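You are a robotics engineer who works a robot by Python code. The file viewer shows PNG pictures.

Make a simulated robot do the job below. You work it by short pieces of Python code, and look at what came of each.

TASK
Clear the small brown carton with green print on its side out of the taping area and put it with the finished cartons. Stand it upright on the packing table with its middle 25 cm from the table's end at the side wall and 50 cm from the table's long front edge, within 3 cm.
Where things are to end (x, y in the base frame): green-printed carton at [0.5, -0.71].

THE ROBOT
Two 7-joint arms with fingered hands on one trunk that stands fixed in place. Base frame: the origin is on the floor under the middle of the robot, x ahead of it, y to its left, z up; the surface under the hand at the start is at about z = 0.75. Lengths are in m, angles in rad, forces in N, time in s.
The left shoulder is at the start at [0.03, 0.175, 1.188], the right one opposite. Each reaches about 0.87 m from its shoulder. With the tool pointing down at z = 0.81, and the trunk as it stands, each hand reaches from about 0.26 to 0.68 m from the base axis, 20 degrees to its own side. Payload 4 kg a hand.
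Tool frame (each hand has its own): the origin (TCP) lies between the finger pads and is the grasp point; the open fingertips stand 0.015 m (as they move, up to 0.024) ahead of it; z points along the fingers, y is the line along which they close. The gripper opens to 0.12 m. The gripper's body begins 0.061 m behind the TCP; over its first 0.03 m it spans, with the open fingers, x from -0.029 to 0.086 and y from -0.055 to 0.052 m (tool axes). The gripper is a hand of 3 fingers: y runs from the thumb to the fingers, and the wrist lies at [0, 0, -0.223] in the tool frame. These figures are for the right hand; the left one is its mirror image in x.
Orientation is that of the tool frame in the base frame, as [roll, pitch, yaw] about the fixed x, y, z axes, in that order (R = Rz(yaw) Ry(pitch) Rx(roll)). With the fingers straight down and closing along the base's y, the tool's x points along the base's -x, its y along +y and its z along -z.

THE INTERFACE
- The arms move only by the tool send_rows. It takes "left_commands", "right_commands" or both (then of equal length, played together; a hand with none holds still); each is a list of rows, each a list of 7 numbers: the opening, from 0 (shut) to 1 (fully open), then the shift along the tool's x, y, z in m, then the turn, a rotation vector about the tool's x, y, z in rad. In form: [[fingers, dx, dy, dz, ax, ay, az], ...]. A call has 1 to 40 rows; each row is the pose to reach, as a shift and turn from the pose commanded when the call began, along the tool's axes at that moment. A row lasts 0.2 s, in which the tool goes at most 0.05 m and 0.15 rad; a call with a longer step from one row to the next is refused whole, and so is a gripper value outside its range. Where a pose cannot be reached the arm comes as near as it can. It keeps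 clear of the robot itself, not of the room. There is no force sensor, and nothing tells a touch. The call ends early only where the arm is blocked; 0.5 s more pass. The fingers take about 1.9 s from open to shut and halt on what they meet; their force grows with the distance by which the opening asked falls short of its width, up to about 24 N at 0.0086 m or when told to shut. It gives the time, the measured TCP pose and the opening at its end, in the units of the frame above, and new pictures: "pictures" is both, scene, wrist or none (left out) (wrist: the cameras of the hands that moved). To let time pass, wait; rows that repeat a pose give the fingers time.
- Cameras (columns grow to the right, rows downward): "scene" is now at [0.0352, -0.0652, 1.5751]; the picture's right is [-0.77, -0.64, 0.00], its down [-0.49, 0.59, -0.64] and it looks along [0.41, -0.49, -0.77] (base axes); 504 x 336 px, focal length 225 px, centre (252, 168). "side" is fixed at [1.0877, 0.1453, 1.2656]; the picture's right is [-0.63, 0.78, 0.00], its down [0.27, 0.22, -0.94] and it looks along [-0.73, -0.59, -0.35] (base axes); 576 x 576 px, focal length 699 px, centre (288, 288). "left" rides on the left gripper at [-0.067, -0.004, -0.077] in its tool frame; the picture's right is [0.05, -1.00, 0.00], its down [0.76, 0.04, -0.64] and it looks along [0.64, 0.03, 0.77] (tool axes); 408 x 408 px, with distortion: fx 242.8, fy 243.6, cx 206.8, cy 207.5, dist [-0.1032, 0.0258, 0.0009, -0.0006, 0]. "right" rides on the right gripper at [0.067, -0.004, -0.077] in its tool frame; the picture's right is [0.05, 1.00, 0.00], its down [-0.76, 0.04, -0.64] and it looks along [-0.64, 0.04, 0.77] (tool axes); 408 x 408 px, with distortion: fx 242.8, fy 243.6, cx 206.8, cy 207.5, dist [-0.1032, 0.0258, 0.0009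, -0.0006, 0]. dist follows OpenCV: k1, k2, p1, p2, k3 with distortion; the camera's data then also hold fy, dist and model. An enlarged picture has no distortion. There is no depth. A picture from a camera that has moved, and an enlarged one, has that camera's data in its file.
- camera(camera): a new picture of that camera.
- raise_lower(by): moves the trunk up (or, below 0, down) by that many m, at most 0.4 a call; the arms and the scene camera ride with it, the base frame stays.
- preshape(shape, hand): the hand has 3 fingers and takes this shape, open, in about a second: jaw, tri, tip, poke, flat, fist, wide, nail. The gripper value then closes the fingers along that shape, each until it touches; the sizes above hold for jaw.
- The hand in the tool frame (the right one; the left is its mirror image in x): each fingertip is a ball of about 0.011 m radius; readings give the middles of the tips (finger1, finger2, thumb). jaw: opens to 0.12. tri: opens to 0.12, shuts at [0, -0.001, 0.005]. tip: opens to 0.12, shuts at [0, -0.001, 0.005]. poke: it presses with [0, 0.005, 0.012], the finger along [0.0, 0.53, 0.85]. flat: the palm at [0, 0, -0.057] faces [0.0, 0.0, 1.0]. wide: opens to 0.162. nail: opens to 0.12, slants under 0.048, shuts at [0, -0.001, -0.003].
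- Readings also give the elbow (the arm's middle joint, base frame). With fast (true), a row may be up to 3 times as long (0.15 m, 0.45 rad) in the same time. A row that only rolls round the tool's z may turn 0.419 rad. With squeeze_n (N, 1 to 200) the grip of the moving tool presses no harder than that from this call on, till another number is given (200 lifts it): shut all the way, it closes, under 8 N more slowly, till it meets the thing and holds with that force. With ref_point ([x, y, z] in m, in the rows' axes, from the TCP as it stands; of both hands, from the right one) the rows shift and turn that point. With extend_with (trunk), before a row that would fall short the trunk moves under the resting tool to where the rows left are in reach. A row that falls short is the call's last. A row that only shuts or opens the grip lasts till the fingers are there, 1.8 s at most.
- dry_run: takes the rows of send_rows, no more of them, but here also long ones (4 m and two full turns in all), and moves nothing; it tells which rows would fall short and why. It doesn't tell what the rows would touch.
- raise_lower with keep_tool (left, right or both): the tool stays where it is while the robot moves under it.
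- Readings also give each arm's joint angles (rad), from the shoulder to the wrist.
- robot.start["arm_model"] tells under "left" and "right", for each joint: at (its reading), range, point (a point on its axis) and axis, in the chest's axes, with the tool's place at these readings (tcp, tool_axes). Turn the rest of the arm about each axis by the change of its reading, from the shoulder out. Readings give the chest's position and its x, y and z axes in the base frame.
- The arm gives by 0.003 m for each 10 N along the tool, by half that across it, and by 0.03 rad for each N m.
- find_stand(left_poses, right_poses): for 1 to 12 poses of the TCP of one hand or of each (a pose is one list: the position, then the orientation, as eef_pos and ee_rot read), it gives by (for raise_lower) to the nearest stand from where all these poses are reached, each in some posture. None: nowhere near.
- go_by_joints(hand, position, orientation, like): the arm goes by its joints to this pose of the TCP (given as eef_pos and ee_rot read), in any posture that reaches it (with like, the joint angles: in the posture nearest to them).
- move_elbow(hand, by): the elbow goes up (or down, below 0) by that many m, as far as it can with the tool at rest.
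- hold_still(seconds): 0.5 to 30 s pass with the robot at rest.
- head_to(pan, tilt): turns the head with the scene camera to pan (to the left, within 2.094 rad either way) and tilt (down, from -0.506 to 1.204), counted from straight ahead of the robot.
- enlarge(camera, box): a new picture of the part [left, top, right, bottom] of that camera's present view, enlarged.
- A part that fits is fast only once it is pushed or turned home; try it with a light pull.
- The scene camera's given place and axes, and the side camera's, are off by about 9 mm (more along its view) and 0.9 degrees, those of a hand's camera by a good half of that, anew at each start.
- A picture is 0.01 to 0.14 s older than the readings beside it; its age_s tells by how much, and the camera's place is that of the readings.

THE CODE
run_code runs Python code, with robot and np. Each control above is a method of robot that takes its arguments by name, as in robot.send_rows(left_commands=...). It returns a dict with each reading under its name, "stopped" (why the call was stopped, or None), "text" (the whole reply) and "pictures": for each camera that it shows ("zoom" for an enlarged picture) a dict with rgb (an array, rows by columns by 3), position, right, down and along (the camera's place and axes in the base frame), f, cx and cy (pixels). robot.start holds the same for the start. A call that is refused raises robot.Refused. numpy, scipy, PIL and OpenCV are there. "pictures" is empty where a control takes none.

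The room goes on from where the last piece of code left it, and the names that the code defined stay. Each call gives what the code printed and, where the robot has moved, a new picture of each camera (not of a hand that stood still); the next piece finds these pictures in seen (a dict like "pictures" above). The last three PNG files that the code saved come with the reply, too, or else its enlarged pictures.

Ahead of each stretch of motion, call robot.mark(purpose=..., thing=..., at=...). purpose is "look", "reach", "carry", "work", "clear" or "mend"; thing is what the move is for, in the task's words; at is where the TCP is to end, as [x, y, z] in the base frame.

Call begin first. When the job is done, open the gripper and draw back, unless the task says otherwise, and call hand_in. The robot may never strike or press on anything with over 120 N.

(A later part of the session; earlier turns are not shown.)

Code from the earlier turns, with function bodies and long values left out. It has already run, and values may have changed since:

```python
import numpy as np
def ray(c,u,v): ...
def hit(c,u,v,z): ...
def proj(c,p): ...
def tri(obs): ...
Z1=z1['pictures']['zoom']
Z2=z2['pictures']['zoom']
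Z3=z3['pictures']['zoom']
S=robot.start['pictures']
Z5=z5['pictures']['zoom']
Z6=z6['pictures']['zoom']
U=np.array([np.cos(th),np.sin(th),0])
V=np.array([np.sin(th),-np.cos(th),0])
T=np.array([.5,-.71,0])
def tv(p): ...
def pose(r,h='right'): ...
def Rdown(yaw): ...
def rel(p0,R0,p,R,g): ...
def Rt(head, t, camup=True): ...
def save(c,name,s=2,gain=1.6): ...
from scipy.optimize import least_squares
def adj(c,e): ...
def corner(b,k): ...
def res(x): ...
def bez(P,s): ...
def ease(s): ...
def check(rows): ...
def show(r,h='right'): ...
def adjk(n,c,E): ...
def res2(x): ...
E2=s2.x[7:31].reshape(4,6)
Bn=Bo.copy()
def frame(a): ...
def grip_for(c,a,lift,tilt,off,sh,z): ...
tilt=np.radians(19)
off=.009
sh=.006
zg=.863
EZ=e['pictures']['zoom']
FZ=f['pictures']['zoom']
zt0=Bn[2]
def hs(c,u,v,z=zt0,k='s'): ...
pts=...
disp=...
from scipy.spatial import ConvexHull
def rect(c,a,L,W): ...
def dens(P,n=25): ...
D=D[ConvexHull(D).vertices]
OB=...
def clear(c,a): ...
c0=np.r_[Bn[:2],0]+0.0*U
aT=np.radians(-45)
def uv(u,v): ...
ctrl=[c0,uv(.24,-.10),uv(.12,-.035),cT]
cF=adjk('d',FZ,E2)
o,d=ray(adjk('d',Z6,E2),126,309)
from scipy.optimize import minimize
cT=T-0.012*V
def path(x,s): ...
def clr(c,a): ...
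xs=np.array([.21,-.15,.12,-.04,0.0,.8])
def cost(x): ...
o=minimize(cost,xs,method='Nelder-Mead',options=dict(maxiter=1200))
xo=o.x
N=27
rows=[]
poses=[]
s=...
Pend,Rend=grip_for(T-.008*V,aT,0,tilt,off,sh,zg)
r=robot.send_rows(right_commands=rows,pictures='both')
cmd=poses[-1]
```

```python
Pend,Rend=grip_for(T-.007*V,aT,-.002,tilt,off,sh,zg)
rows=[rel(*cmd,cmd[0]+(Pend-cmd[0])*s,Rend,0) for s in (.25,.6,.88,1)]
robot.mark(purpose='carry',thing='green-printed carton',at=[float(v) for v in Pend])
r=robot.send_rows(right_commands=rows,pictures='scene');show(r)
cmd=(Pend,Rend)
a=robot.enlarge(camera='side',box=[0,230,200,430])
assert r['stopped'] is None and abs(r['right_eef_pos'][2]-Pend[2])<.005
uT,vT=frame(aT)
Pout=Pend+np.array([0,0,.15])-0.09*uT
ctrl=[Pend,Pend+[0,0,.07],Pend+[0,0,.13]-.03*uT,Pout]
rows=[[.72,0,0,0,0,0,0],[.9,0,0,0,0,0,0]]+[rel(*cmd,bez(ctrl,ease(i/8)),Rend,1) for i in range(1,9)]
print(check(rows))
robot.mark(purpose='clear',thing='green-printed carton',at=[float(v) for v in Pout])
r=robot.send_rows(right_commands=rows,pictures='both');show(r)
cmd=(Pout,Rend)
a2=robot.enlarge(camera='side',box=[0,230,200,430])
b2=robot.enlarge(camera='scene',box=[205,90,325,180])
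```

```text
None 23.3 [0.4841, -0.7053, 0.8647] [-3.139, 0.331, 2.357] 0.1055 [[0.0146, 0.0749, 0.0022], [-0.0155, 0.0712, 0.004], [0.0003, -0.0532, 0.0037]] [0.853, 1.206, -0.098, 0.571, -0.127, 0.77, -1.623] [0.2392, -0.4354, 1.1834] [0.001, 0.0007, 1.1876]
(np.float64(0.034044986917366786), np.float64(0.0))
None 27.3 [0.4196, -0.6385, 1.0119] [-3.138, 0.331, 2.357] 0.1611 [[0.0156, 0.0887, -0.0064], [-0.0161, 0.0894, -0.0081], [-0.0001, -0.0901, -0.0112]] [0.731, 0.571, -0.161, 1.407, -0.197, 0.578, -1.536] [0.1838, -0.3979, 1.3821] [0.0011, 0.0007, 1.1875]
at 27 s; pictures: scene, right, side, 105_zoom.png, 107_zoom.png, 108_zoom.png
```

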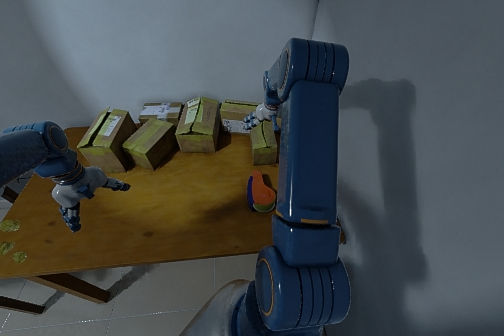

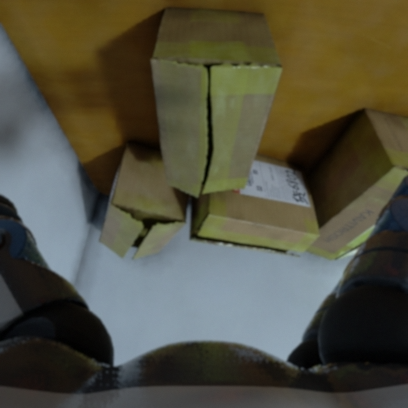

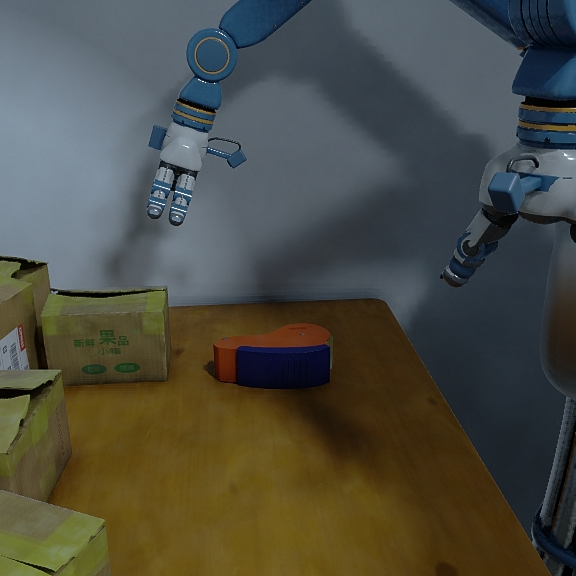

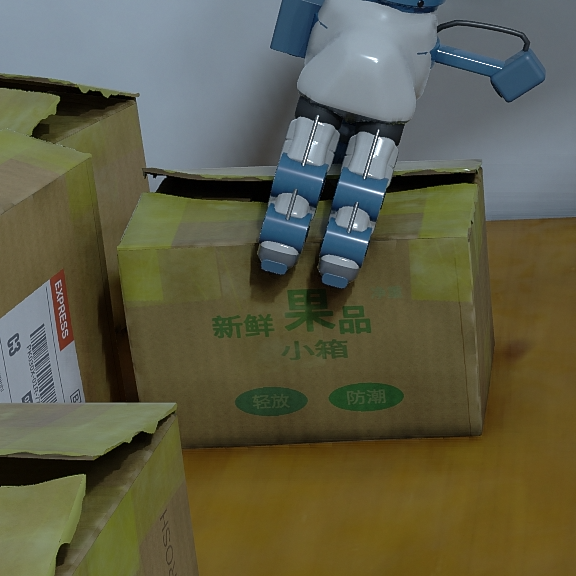

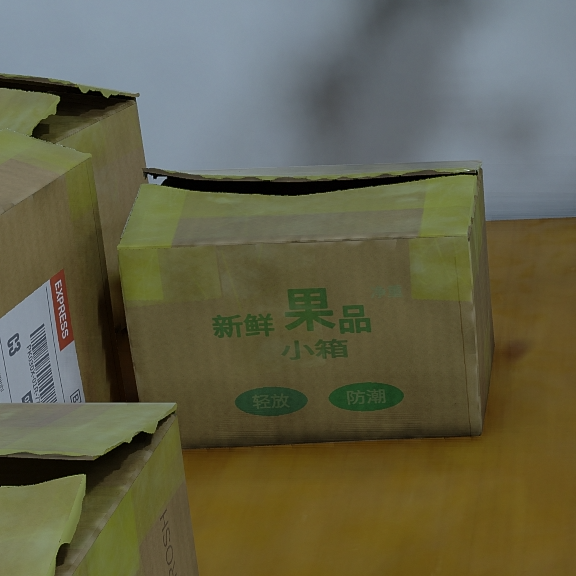

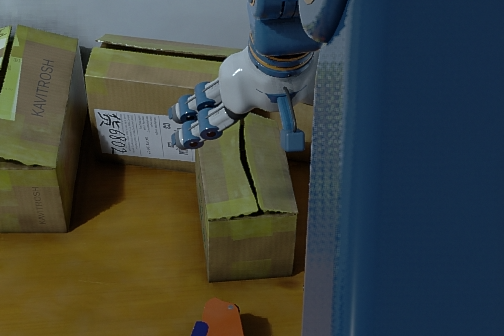

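```python
H6=seen['right'];A6=a2['pictures']['zoom'];B6=b2['pictures']['zoom']
ob=[('d',A6,(1,-1,1),117,247),('d',A6,(-1,-1,1),470,236),('d',A6,(-1,-1,0),481,435),('d',A6,(-1,1,1),483,165),
('s',B6,(-1,-1,0),209,281),('s',B6,(-1,1,0),293,276),('s',B6,(-1,-1,1),208,220),('s',B6,(-1,1,1),297,213),
('h',H6,(-1,1,0),165,8),('h',H6,(-1,-1,0),263,13),('h',H6,(-1,1,1),151,59),('h',H6,(-1,-1,1),282,66)]
def res3(x):
    b=Bn.copy();b[[0,1,3]]=x
    return np.concatenate([(proj(adjk(n,c,E2),corner(b,k))-[u,v])*np.linalg.norm(corner(b,k)-c['position'])/c['f']*1000 for n,c,k,u,v in ob])
s3=least_squares(res3,[.5,-.71,aT]);print(s3.x,np.degrees(s3.x[2]),s3.fun.round(1))
m=s3.x[:2];print('error',np.linalg.norm(m-T[:2]))
def dl(p,q): d=(q-p)[:2]/np.linalg.norm((q-p)[:2]);w=m-p[:2];return abs(d[0]*w[1]-d[1]*w[0])
print('to end',dl(hs(S['side'],370,298,k='d'),hs(S['side'],55,311,k='d')))
print('to front (side)',dl(hs(S['side'],392,312,k='d'),hs(S['side'],533,576,k='d')),'(scene)',dl(hs(S['scene'],0,278),hs(S['scene'],278,250)))
```

```text
[ 0.4953 -0.7048 -0.7856] -45.0106594521084 [ 2.4 -1.   0.1 -1.9  1.7 -2.3  0.5 -4.1 -0.5  0.3 -2.2 -1.5  0.6 -1.6
  1.9 -1.2  2.5 -0.4  1.6  1.1 -0.2  0.5 -0.3  1. ]
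error 0.006956094145273876
to end 0.2386681375498756
to front (side) 0.48344170258839897 (scene) 0.49560169377155716
at 27 s; pictures: none, as the robot has not moved
```

Request:
hand_in()

```text
Handed in.
```

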